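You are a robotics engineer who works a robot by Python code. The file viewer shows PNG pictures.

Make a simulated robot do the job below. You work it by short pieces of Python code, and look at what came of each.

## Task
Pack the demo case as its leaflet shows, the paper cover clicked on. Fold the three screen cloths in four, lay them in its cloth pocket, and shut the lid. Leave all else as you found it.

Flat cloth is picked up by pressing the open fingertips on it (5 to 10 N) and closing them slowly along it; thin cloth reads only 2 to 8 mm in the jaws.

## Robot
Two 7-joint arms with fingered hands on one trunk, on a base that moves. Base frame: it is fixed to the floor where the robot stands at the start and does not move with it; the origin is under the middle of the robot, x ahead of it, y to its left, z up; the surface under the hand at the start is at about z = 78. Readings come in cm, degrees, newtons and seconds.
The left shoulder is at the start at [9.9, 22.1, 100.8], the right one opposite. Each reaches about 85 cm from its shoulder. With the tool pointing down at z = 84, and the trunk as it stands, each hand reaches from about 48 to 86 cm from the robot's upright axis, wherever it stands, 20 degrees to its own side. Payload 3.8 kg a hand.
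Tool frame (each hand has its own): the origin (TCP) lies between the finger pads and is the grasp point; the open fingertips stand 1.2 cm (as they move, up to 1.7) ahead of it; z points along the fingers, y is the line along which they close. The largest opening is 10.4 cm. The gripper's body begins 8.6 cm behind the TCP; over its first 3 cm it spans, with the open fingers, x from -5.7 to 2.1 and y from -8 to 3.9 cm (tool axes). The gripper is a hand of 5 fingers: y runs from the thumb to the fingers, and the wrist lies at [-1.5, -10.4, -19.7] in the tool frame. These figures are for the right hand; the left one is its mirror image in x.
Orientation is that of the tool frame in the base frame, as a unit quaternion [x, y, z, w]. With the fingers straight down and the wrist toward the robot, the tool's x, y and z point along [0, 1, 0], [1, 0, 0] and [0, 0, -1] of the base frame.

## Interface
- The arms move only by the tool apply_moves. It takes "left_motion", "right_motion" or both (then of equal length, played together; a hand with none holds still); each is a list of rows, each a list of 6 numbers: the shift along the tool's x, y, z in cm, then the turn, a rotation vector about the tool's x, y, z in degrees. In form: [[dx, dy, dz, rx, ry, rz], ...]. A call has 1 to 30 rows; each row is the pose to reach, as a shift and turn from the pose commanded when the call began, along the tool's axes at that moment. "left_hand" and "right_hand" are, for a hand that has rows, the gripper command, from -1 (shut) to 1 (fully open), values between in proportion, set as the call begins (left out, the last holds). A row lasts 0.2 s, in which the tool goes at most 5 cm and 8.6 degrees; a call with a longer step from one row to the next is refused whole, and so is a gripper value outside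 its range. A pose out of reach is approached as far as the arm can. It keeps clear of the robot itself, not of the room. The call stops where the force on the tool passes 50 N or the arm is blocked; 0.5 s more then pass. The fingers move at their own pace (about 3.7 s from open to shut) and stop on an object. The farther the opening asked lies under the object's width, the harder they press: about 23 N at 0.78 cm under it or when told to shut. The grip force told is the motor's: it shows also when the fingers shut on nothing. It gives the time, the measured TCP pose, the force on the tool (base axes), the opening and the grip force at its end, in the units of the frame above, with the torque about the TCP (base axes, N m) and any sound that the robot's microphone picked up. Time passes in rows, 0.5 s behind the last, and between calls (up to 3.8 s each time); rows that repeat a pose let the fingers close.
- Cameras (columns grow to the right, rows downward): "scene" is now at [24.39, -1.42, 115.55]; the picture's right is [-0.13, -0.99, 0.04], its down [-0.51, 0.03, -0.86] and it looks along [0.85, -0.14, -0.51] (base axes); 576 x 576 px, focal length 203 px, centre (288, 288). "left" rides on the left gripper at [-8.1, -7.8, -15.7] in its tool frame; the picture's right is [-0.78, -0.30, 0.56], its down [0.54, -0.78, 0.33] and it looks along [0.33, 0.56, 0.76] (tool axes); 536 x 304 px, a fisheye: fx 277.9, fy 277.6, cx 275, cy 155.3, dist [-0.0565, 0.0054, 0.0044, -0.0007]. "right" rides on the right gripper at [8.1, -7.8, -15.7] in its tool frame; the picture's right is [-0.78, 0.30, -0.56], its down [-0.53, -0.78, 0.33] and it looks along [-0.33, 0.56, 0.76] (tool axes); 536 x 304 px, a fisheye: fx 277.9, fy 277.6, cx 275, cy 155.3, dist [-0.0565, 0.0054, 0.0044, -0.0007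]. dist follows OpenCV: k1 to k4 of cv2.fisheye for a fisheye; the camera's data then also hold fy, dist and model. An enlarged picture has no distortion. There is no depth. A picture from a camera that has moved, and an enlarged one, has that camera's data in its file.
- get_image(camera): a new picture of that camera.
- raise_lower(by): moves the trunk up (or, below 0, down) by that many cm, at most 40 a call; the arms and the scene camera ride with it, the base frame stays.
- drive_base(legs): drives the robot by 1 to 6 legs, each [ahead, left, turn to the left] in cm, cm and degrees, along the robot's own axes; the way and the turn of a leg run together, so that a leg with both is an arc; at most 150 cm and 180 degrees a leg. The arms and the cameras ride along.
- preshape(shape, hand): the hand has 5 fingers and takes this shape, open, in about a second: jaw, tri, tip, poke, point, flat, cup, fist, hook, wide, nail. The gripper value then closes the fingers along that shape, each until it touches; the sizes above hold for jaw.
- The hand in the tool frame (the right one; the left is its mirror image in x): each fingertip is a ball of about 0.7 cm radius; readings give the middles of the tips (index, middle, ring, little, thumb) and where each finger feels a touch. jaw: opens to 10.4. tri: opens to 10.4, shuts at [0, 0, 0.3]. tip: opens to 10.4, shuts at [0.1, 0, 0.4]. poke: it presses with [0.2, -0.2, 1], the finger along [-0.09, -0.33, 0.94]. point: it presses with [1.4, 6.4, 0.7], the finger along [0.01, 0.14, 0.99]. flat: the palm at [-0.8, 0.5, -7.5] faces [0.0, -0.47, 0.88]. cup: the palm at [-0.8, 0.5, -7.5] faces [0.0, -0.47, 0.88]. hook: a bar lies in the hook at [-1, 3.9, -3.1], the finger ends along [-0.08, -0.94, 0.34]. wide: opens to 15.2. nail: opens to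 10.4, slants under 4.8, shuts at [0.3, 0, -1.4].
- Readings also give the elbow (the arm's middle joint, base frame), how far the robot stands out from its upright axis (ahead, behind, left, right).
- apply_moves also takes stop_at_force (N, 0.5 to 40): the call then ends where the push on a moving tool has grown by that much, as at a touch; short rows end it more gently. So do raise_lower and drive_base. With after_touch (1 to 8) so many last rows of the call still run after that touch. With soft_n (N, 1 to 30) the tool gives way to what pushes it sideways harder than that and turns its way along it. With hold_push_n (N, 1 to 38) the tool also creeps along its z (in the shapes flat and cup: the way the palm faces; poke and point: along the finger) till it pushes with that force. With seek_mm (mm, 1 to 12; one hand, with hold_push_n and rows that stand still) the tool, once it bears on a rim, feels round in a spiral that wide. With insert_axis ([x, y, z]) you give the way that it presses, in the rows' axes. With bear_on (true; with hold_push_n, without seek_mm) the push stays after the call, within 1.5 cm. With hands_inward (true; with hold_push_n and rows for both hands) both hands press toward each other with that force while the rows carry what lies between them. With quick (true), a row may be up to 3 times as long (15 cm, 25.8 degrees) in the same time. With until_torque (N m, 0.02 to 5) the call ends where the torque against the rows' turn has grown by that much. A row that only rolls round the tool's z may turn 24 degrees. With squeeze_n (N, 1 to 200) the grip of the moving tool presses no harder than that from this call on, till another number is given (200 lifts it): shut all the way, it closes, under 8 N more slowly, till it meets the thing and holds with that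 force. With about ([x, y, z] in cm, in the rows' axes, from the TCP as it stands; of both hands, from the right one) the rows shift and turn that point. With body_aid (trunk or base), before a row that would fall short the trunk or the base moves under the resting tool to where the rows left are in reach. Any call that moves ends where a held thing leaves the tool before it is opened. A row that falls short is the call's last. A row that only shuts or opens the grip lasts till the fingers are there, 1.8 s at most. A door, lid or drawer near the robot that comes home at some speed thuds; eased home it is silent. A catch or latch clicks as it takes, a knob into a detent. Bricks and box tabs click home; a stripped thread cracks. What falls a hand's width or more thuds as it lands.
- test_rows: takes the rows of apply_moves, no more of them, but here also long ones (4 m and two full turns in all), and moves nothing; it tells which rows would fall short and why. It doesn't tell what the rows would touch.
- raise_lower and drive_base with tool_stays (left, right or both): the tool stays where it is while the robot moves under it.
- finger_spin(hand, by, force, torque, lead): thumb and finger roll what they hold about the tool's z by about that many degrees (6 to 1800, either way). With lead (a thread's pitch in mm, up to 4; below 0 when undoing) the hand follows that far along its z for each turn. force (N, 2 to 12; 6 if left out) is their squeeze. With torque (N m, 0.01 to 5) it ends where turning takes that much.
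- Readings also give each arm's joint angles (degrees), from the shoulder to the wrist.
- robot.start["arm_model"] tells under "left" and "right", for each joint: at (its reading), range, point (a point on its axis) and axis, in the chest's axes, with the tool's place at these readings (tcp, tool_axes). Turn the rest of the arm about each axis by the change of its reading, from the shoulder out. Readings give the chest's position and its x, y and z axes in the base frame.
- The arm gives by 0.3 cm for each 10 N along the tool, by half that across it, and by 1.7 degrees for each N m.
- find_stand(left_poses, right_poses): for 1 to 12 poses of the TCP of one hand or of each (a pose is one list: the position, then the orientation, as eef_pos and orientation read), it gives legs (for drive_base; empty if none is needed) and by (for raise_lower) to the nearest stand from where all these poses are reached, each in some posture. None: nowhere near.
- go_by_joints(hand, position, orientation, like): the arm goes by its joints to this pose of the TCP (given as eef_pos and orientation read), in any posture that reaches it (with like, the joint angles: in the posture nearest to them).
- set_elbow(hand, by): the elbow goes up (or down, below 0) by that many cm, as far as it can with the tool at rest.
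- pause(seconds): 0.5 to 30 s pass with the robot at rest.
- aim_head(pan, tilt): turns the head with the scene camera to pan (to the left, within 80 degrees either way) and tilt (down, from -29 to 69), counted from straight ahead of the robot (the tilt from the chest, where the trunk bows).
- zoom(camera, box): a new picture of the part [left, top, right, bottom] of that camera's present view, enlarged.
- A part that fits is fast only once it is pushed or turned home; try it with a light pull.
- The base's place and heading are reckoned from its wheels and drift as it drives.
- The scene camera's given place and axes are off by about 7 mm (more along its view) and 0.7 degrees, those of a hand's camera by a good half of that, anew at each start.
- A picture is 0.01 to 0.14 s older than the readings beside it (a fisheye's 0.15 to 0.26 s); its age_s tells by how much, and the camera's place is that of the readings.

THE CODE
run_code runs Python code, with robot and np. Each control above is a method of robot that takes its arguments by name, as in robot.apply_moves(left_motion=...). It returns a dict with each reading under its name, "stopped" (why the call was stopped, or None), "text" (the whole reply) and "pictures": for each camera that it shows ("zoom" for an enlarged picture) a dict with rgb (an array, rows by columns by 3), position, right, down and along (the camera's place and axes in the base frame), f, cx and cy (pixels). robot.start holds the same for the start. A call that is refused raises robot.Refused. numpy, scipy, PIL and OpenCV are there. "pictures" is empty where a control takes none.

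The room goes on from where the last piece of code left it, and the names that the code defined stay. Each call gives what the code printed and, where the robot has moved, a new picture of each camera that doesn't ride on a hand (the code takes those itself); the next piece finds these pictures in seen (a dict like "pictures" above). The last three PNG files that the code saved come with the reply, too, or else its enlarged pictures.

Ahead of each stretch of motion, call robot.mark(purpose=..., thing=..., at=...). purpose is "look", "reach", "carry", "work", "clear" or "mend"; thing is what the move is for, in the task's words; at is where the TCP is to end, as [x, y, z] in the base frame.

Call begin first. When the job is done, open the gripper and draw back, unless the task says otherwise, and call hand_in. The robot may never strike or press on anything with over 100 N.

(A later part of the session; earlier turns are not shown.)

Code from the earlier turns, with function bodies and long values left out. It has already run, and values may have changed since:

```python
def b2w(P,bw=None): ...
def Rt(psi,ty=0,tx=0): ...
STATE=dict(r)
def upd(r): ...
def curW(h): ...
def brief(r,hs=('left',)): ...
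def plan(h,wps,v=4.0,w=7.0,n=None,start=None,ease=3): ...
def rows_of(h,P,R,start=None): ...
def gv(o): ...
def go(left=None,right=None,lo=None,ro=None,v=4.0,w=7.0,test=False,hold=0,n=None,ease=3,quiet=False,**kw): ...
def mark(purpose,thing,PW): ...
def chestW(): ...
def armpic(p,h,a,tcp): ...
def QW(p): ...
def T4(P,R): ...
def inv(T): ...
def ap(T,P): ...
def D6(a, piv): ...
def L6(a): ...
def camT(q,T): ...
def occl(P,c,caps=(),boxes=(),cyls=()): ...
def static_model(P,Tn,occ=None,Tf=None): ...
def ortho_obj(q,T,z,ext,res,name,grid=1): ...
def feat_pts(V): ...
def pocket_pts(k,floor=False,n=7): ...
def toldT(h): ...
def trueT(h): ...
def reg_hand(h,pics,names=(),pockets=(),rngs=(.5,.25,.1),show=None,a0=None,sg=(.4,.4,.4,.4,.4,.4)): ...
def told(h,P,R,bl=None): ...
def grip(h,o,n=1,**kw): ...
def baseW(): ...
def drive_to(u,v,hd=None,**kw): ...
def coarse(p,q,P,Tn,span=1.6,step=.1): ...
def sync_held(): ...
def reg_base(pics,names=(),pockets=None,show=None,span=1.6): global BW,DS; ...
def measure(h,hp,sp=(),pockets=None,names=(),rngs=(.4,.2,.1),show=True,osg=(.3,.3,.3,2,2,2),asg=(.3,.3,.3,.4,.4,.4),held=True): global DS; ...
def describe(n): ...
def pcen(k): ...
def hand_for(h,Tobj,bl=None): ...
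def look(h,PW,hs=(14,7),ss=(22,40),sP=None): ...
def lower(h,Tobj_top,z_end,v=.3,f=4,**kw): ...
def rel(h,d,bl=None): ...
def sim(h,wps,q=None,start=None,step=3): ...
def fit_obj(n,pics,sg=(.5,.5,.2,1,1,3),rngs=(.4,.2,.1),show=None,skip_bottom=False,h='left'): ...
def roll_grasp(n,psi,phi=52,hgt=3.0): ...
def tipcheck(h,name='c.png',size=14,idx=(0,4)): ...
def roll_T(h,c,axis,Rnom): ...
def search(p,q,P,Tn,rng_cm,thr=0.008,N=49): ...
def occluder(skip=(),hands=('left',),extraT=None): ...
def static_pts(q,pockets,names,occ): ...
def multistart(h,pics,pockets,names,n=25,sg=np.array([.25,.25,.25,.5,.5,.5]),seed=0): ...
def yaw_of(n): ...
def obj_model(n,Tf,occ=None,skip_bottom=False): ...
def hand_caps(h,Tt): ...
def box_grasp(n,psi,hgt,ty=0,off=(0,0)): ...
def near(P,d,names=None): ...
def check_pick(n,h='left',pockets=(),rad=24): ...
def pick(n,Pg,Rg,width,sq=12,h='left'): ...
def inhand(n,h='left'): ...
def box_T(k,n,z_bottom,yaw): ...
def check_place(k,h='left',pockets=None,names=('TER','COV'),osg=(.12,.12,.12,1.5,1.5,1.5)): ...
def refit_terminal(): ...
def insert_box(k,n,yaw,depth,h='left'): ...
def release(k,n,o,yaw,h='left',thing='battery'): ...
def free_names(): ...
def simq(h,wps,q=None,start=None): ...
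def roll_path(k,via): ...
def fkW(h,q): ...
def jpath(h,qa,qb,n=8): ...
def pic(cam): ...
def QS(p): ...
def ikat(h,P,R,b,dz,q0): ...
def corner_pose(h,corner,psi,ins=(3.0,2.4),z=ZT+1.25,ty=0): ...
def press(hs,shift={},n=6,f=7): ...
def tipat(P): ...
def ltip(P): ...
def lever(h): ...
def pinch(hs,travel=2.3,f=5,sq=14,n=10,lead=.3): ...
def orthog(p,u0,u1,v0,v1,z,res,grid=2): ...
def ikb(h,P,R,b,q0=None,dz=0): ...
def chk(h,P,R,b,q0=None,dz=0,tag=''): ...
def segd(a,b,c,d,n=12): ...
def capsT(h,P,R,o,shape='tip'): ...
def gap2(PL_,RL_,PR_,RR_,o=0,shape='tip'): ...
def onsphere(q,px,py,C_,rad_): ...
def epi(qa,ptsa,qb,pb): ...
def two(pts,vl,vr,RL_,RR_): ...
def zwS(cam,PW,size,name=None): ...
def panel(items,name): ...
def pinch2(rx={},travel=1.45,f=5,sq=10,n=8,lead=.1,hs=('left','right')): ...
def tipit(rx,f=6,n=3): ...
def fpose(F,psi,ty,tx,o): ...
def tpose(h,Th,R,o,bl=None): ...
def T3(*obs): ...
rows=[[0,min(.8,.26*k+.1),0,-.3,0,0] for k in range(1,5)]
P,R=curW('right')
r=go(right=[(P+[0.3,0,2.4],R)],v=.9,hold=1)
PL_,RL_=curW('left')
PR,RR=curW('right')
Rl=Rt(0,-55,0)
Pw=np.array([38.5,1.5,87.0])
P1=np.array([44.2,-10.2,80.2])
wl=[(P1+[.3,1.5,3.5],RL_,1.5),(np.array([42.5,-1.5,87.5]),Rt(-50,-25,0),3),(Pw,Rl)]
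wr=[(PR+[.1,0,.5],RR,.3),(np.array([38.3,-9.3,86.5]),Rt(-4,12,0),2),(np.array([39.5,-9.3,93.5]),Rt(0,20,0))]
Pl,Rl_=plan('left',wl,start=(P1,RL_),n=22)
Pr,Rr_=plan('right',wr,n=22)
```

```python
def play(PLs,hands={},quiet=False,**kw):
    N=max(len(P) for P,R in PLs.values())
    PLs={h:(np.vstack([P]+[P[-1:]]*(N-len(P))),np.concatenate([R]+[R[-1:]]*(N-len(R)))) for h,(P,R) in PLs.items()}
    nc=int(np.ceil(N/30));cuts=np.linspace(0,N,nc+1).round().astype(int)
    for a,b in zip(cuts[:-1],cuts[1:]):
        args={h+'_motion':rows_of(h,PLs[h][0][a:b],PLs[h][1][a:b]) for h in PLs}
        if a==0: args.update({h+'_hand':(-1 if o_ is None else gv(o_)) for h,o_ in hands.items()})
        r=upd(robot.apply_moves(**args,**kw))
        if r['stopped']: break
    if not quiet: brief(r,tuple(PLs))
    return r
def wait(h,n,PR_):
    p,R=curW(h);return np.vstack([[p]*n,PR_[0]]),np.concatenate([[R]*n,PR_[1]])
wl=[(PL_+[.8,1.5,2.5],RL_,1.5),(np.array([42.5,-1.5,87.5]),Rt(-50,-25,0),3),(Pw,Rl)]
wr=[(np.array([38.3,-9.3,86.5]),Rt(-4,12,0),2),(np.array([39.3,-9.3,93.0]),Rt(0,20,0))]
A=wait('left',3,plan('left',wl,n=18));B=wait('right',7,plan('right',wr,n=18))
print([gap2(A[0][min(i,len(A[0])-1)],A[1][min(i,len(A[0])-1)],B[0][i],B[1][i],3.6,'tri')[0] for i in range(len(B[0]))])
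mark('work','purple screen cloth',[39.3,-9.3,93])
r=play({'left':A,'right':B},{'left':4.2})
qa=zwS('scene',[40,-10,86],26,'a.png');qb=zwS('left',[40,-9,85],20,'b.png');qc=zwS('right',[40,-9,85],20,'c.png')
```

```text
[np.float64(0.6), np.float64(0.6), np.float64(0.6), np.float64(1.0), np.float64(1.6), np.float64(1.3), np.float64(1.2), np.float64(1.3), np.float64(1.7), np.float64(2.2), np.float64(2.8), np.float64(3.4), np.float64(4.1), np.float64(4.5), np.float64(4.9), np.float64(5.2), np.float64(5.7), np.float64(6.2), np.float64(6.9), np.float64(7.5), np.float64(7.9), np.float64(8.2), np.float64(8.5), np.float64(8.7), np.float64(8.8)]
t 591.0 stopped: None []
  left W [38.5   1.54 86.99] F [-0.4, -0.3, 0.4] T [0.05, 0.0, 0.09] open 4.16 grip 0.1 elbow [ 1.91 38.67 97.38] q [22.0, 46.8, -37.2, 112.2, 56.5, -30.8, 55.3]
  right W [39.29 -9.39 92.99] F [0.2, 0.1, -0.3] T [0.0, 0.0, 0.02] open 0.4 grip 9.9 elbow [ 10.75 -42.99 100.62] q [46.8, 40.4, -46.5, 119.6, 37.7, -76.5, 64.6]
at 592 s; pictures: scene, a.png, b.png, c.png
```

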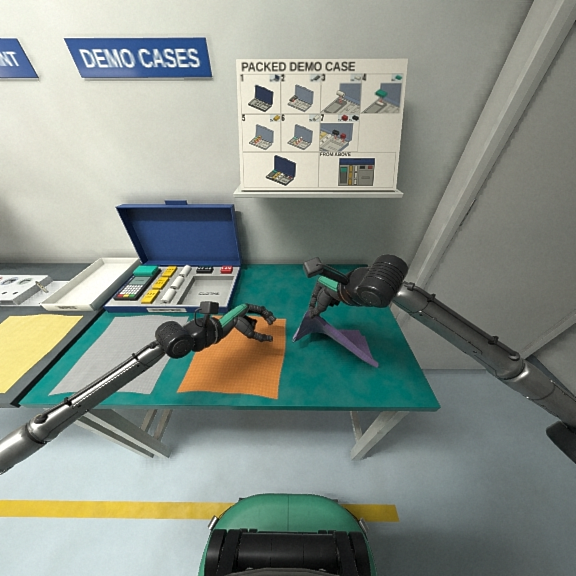

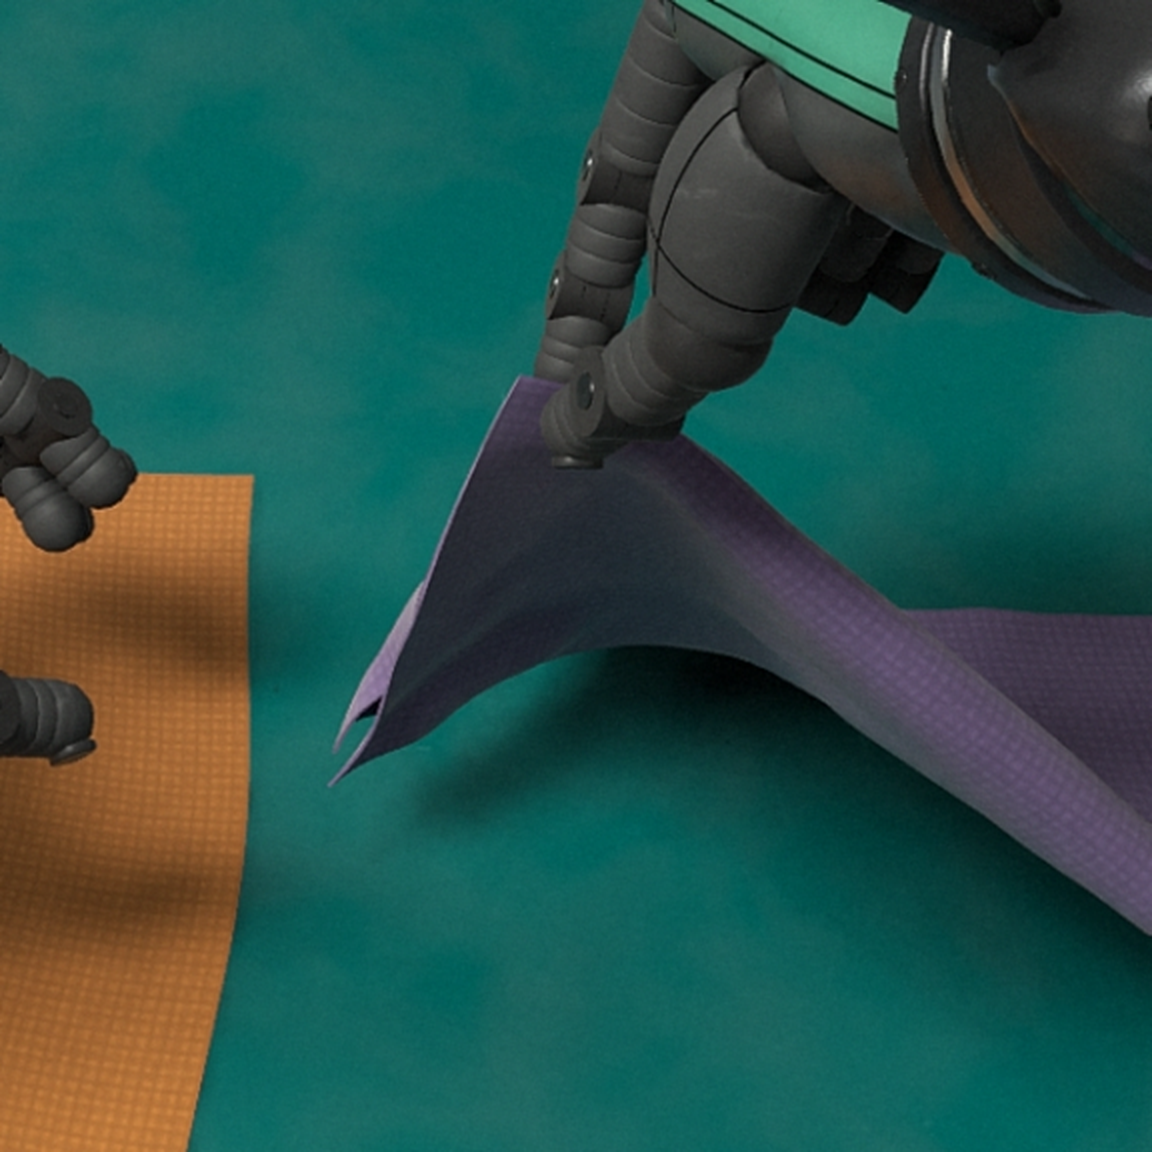

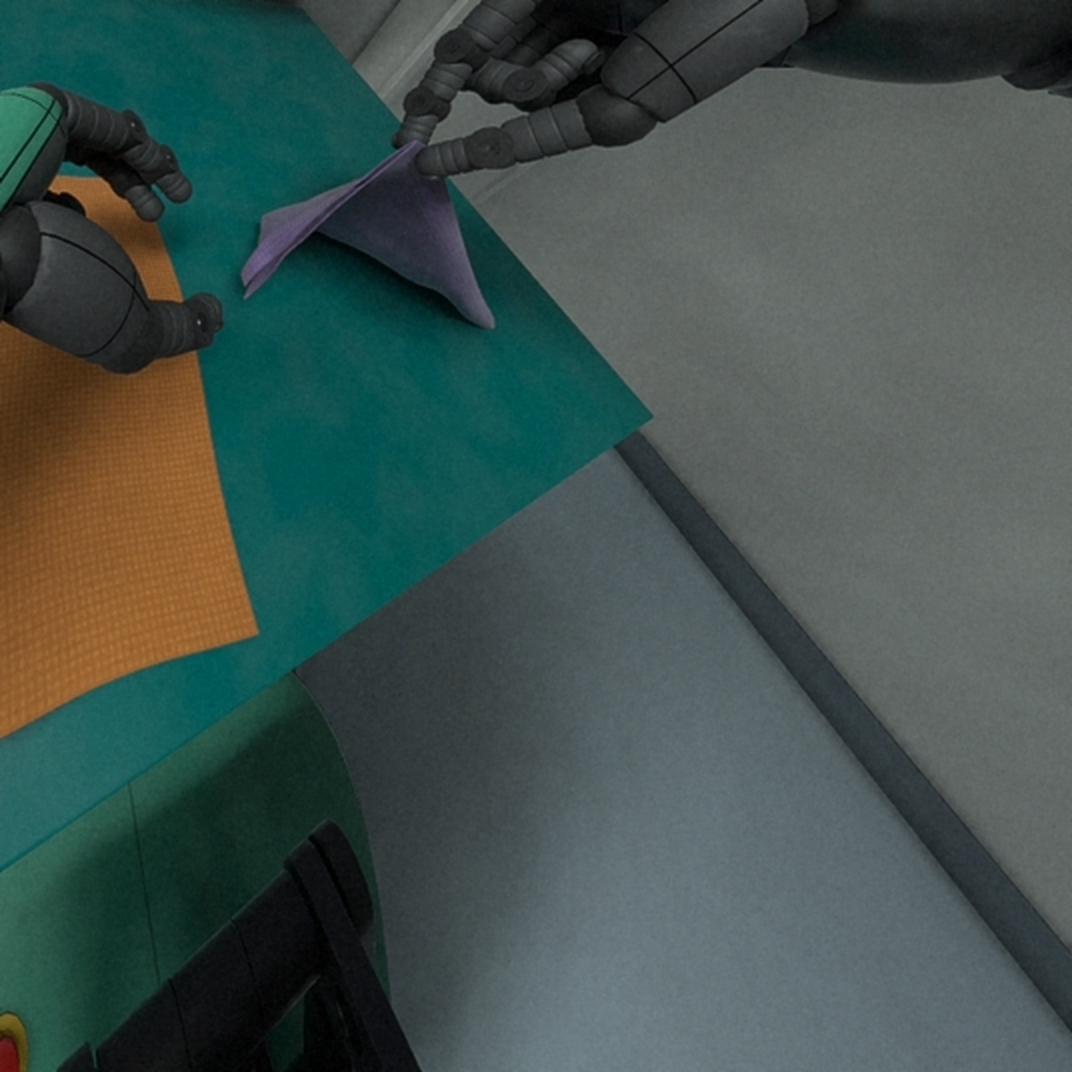

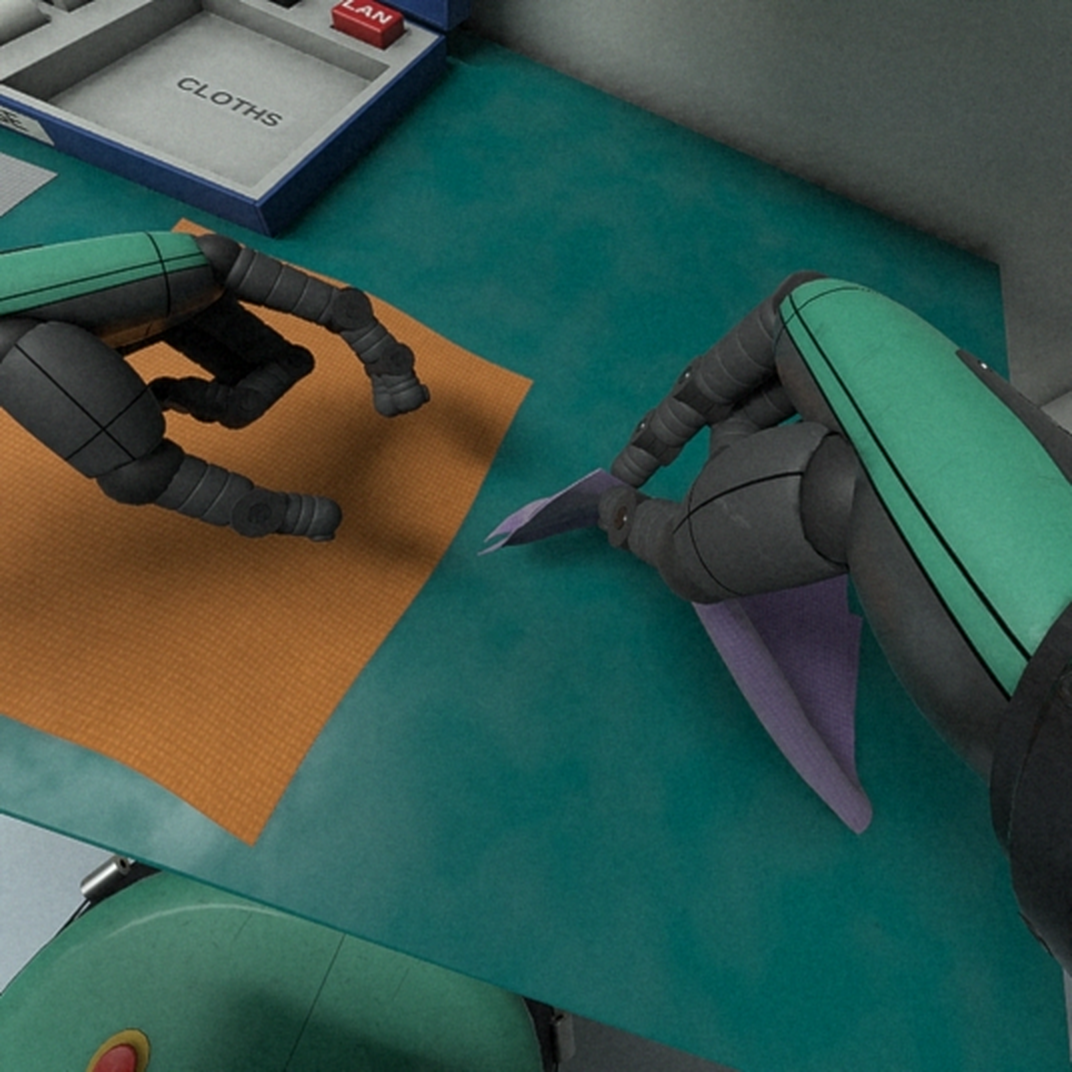

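```python
X=T3((qa,330,786),(qb,244,299),(qc,478,555));X1=T3((qa,334,751),(qb,240,277),(qc,484,541))
qa=zwS('scene',X+[1,-2,3],11,'a.png');qb=zwS('left',X+[1,-2,3],8,'b.png');qc=zwS('right',X+[1,-2,3],9,'c.png')
```

```text
[37.55 -4.54 81.68] [0.04 0.09 0.11]
[38.41 -4.59 82.  ] [0.17 0.27 0.16]
at 592 s; pictures: a.png, b.png, c.png
```

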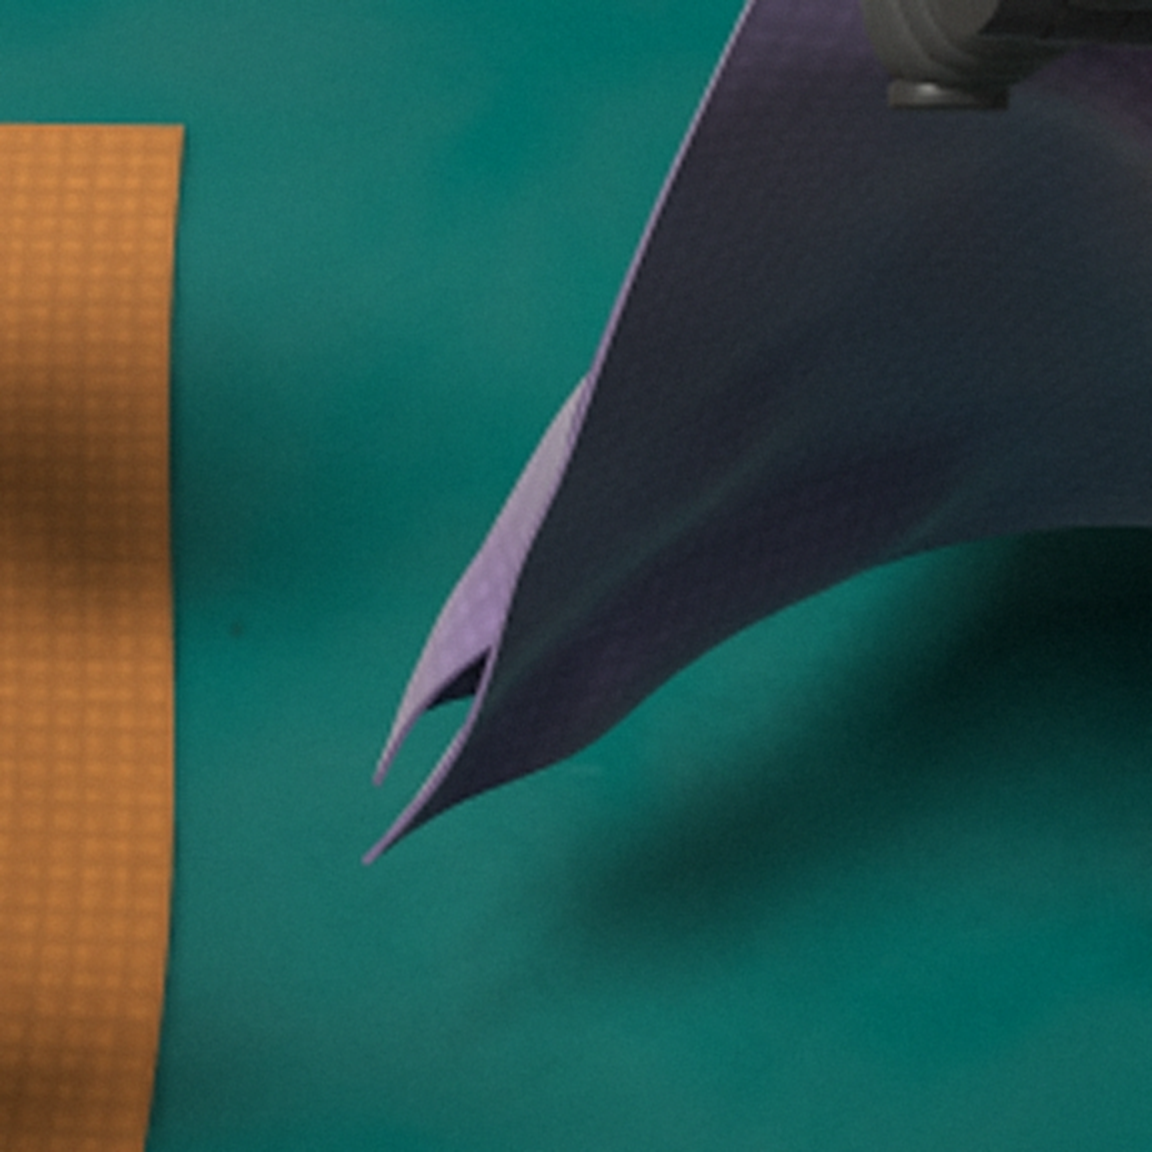

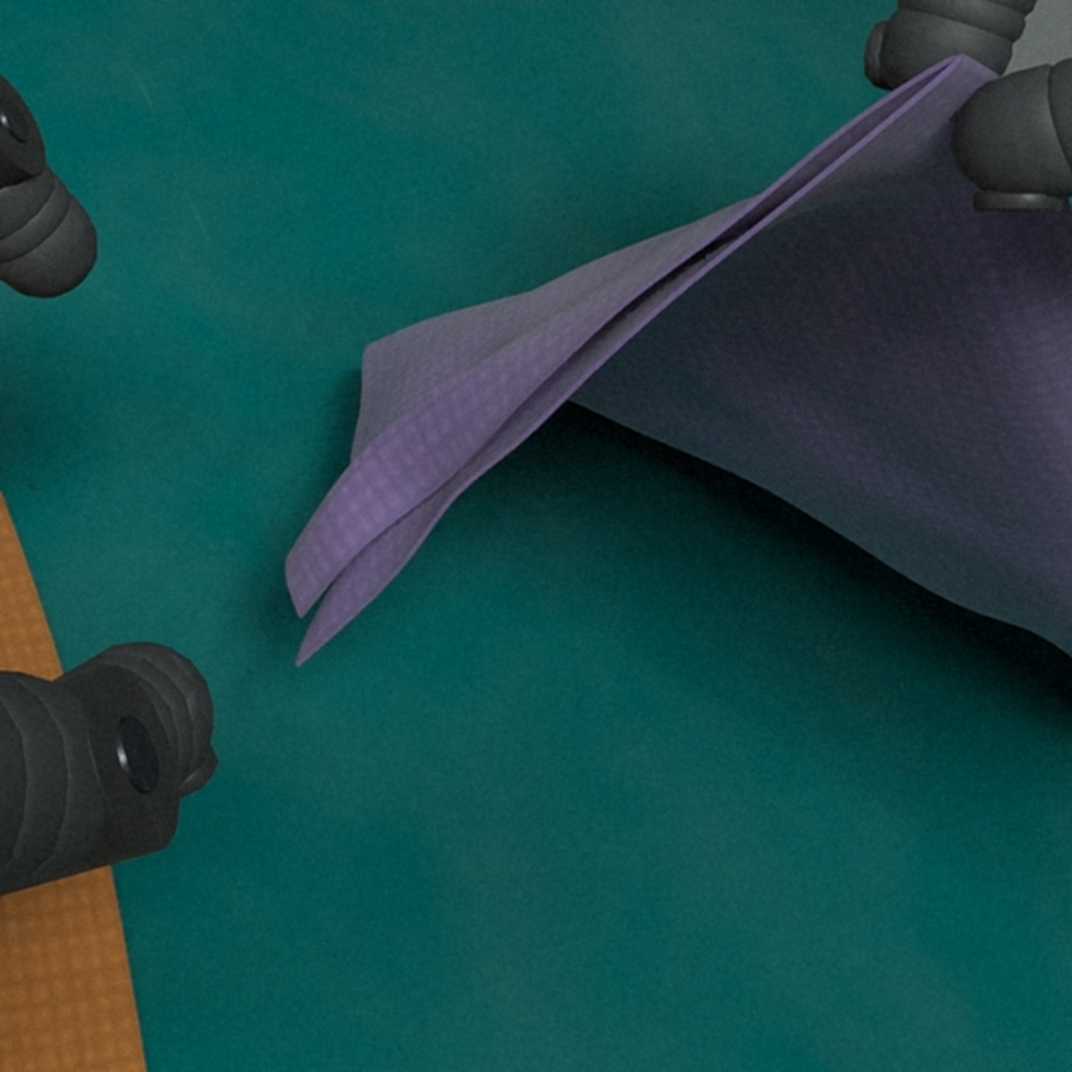

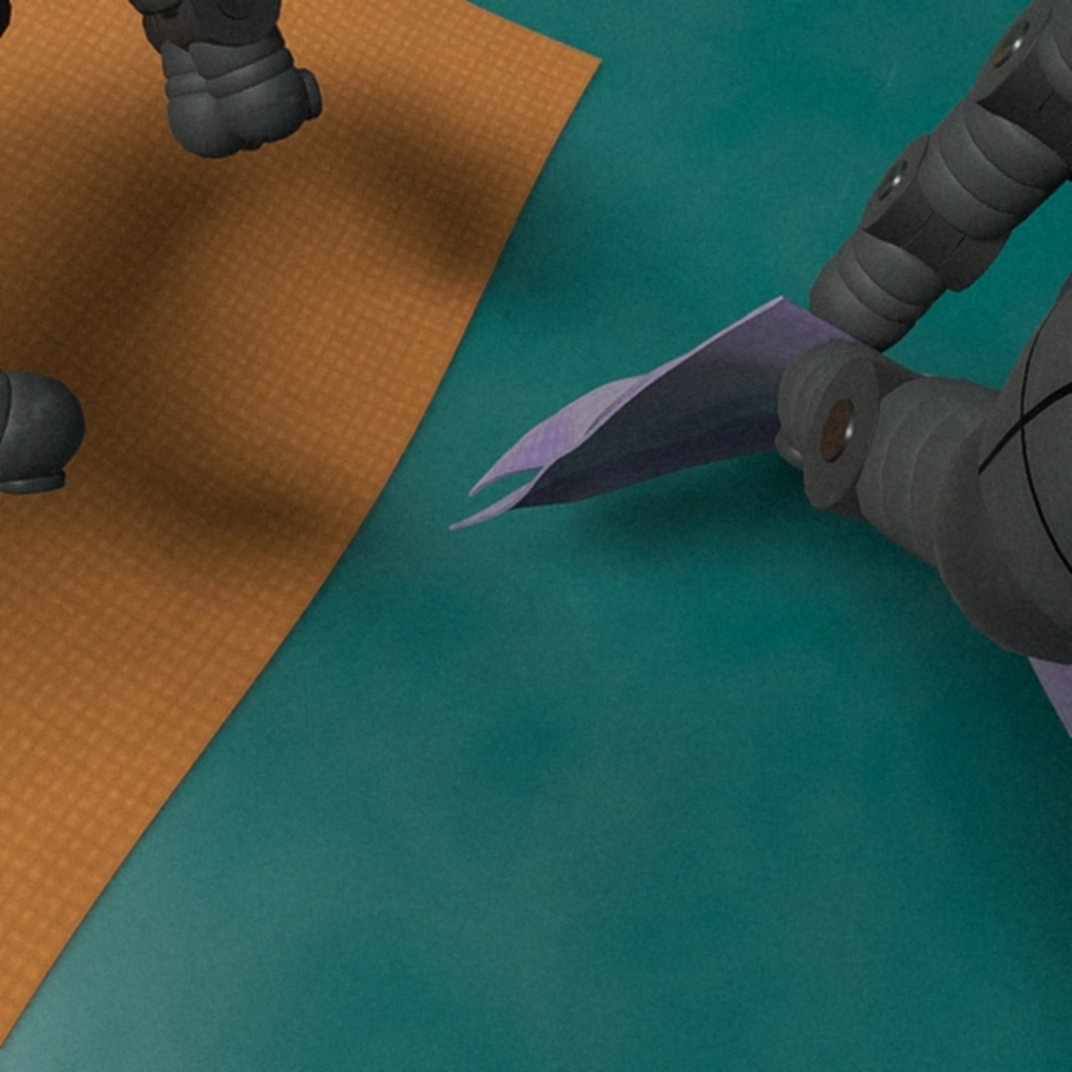

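```python
O2=T3((qa,365,861),(qb,298,664),(qc,451,529));O1=T3((qa,378,783),(qb,301,616),(qc,471,495))
Gc=T3((qb,957,56),(qc,781,297))
epi.off=0
op_s=[(365,861),(460,800),(580,752),(700,660),(870,570),(1000,535),(1150,525)]
for pb in[(520,507),(600,495),(700,463),(770,453)]:
    e,X_,a_=epi(qa,op_s,qc,pb);print('open',b2w(X_).round(2),round(e,2),a_.round())
end_l=[(298,664),(330,595),(400,520),(470,465),(560,395),(650,310),(760,225),(957,56)]
for pb in[(470,720),(497,645),(540,520),(600,360),(680,150)]:
    e,X_,a_=epi(qb,end_l,qa,pb);print('end',b2w(X_).round(2),round(e,2),a_.round())
for pb in[(285,570),(320,500),(350,460)]:
    e,X_,a_=epi(qa,[(x+13,y-60) for x,y in op_s],qb,pb);print('open top',b2w(X_).round(2),round(e,2),a_.round())
```

```text
[37.56 -4.55 81.68] [0.09 0.06 0.14]
[38.13 -4.66 82.11] [0.1  0.06 0.15]
[38.89 -7.9  93.84] [0.01 0.01]
open [38.71 -5.34 80.63] 0.02 [436. 815.]
open [39.5  -6.65 80.47] 0.01 [568. 757.]
open [40.82 -8.21 80.38] 0.01 [717. 651.]
open [41.49 -9.45 80.52] 0.0 [836. 588.]
end [38.48 -5.61 82.51] 0.01 [351. 572.]
end [38.63 -5.85 83.5 ] 0.0 [390. 531.]
end [38.65 -6.19 85.39] 0.0 [470. 465.]
end [38.67 -6.67 87.7 ] 0.02 [582. 374.]
end [38.8  -7.26 90.41] 0.02 [732. 246.]
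open top [39.34 -5.61 80.88] 0.0 [464. 746.]
open top [40.75 -7.33 80.27] 0.02 [629. 664.]
open top [41.37 -8.19 80.46] 0.02 [713. 600.]
at 592 s; pictures: none, as the robot has not moved
```

```python
Rl=Rt(25,-55,0);Tg=np.array([39.65,-7.2,82.65]);Pg=Tg-Rl@np.array([0,0,.35])
chk('left',Pg,Rl,(-10.21,-3.41));print(gap2(Pg,Rl,*curW('right'),4.2,'tri'),min(min(a[2],b[2])-r_ for a,b,r_ in capsT('left',Pg,Rl,4.2,'tri')))
d=np.array([.47,-.85,-.2])
wl=[told('left',Pg-5.5*d,Rl,1.5),told('left',Pg,Rl)]
PLn=go(left=wl,test=True,v=2)
mark('reach','purple screen cloth',Pg)
r=go(left=wl,v=2,w=6)
qa=zwS('scene',Tg,12,'a.png');qb=zwS('left',Tg,9,'b.png');qc=zwS('right',Tg,10,'c.png')
```

```text
l [39.5 -6.9 82.9] [  7.  13. -35. 110.  -9. -43.  89.] err 0.00 m 34 elb [-3. 24. 89.] wr [23.  4. 93.] d 41
(np.float64(5.7), (3, 5)) 80.89947964698759
9 rows: every row is in reach
left 
t 594.0 stopped: None []
  left W [39.36 -7.04 82.54] F [-0.9, -0.1, 0.5] T [0.02, 0.02, 0.07] open 4.16 grip 0.1 elbow [-3.73 23.21 88.3 ] q [6.4, 12.4, -34.0, 109.9, -9.0, -42.1, 88.5]
at 595 s; pictures: scene, a.png, b.png, c.png
```

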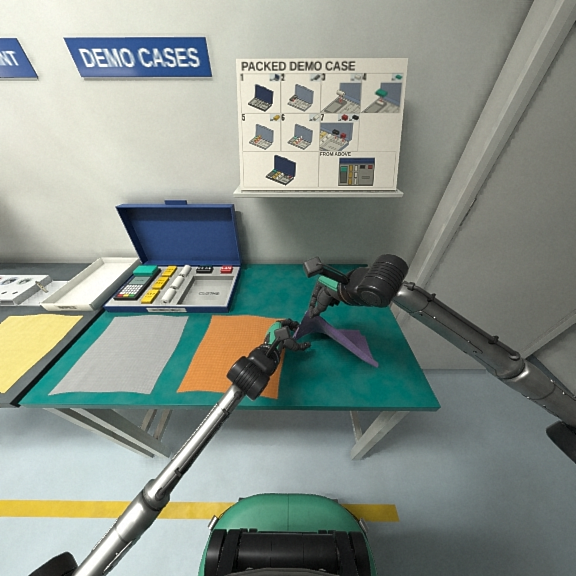

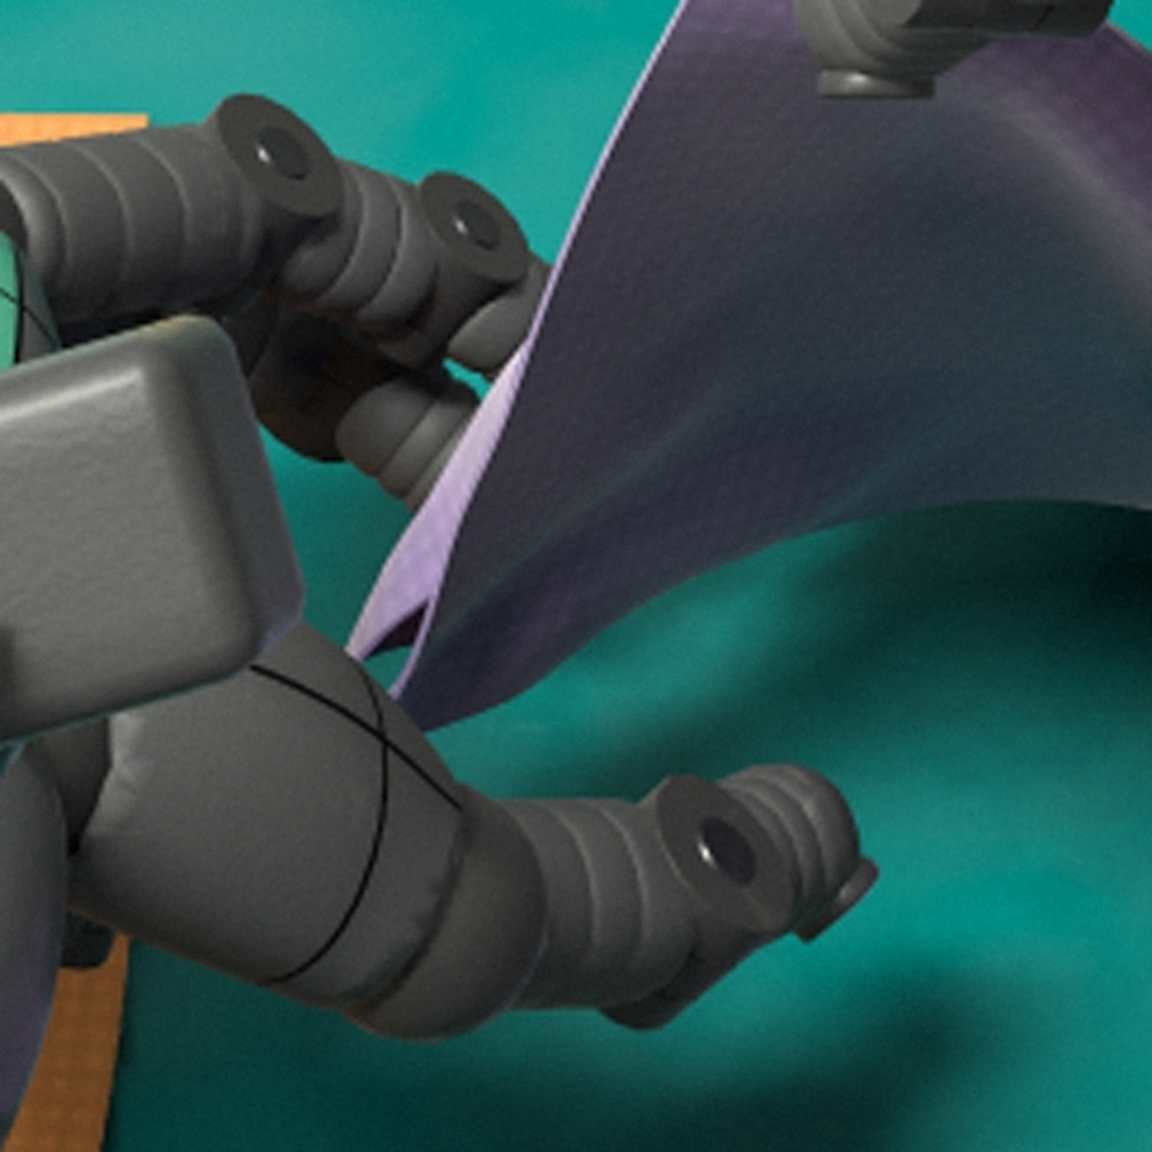

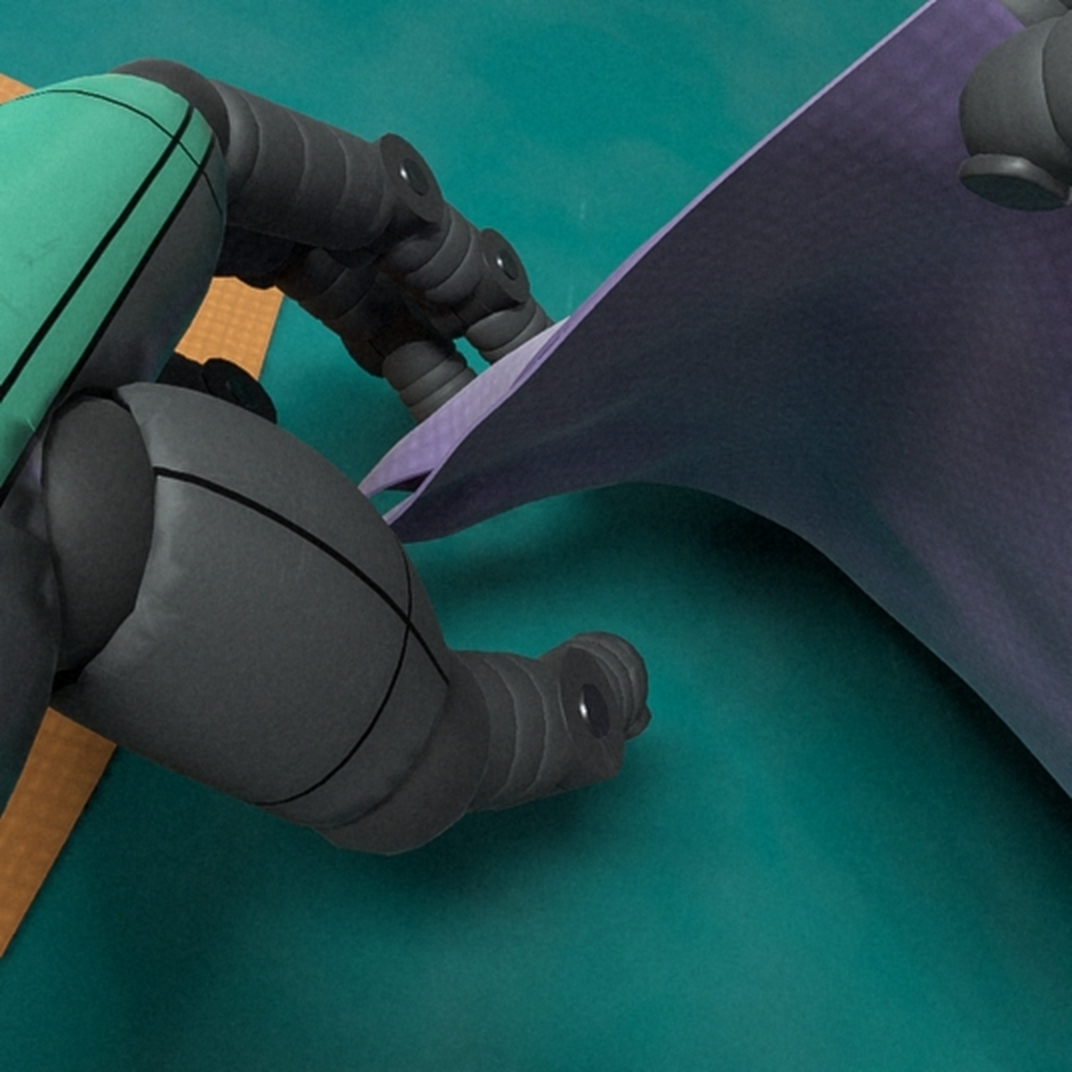

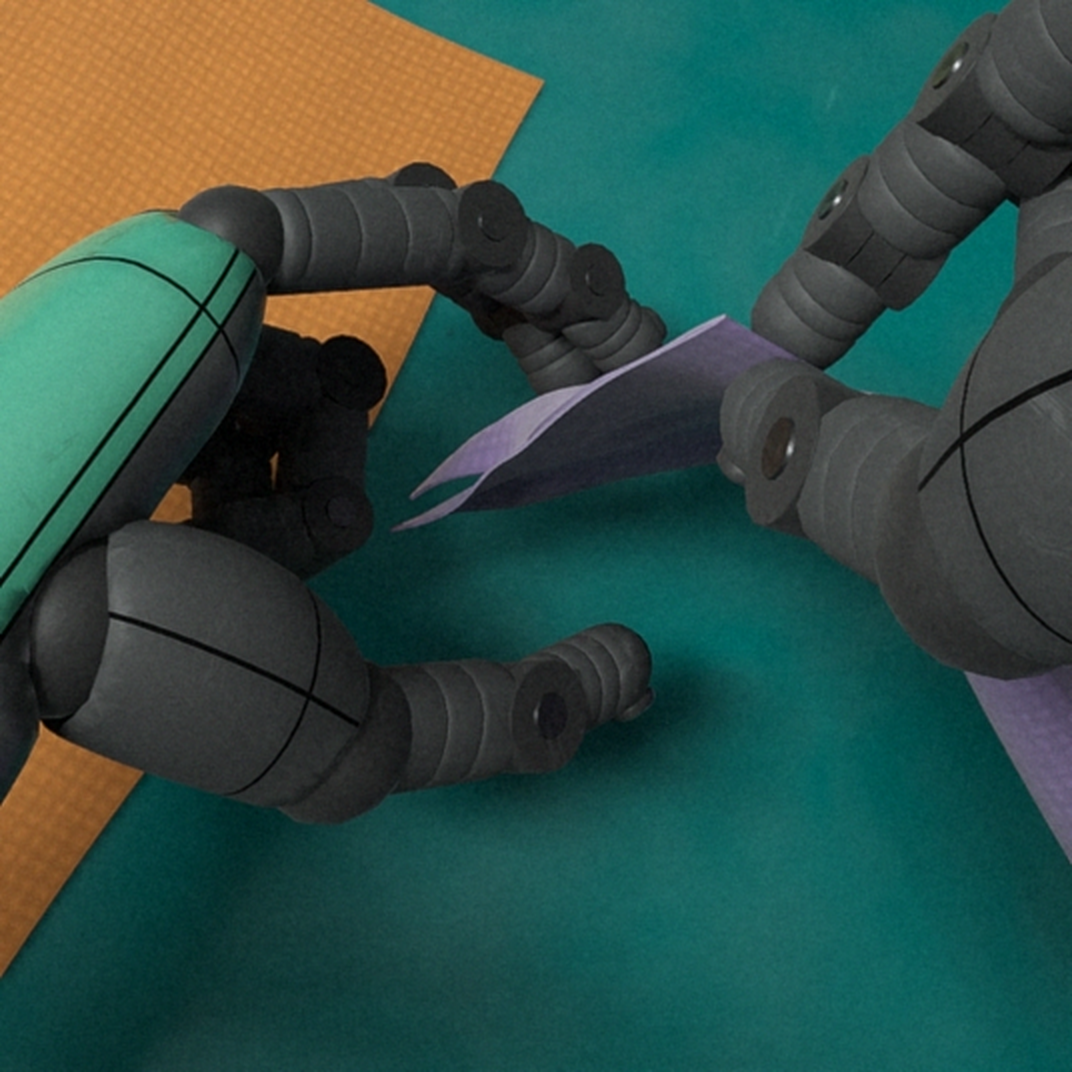

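```python
P,R=curW('left')
Ps=[P+[0,0,min(.4,.06*k)] for k in range(1,11)]
r=upd(robot.apply_moves(left_motion=rows_of('left',Ps,[R]*10),left_hand=-1,squeeze_n=14));brief(r,('left','right'));print(STATE['left_fingertips'])
qa=zwS('scene',Tg+[0,0,3],16,'a.png');qb=zwS('left',Tg,9,'b.png');qc=zwS('right',Tg,10,'c.png')
```

```text
t 598.5 stopped: None [('left_mean force', [-0.96, 0.0, 0.5]), ('right_mean force', [0.15, 0.17, -0.41])]
  left W [39.35 -7.06 82.94] F [-0.9, 0.0, 0.5] T [0.01, 0.01, 0.06] open 0.0 grip 13.9 elbow [-3.63 23.17 88.4 ] q [6.5, 12.4, -34.0, 110.5, -8.7, -42.7, 88.3]
  right W [39.29 -9.4  92.98] F [0.1, 0.1, -0.4] T [0.01, -0.02, 0.01] open 0.4 grip 9.9 elbow [ 10.74 -42.96 100.5 ] q [46.8, 40.4, -46.4, 119.6, 37.7, -76.5, 64.6]
[[-0.89, 0.24, 0.42], [0.62, 0.35, 0.5], [2.46, -0.39, -6.65], [3.66, -0.63, -7.02], [0.05, -0.66, 0.55]]
at 602 s; pictures: scene, a.png, b.png, c.png
```

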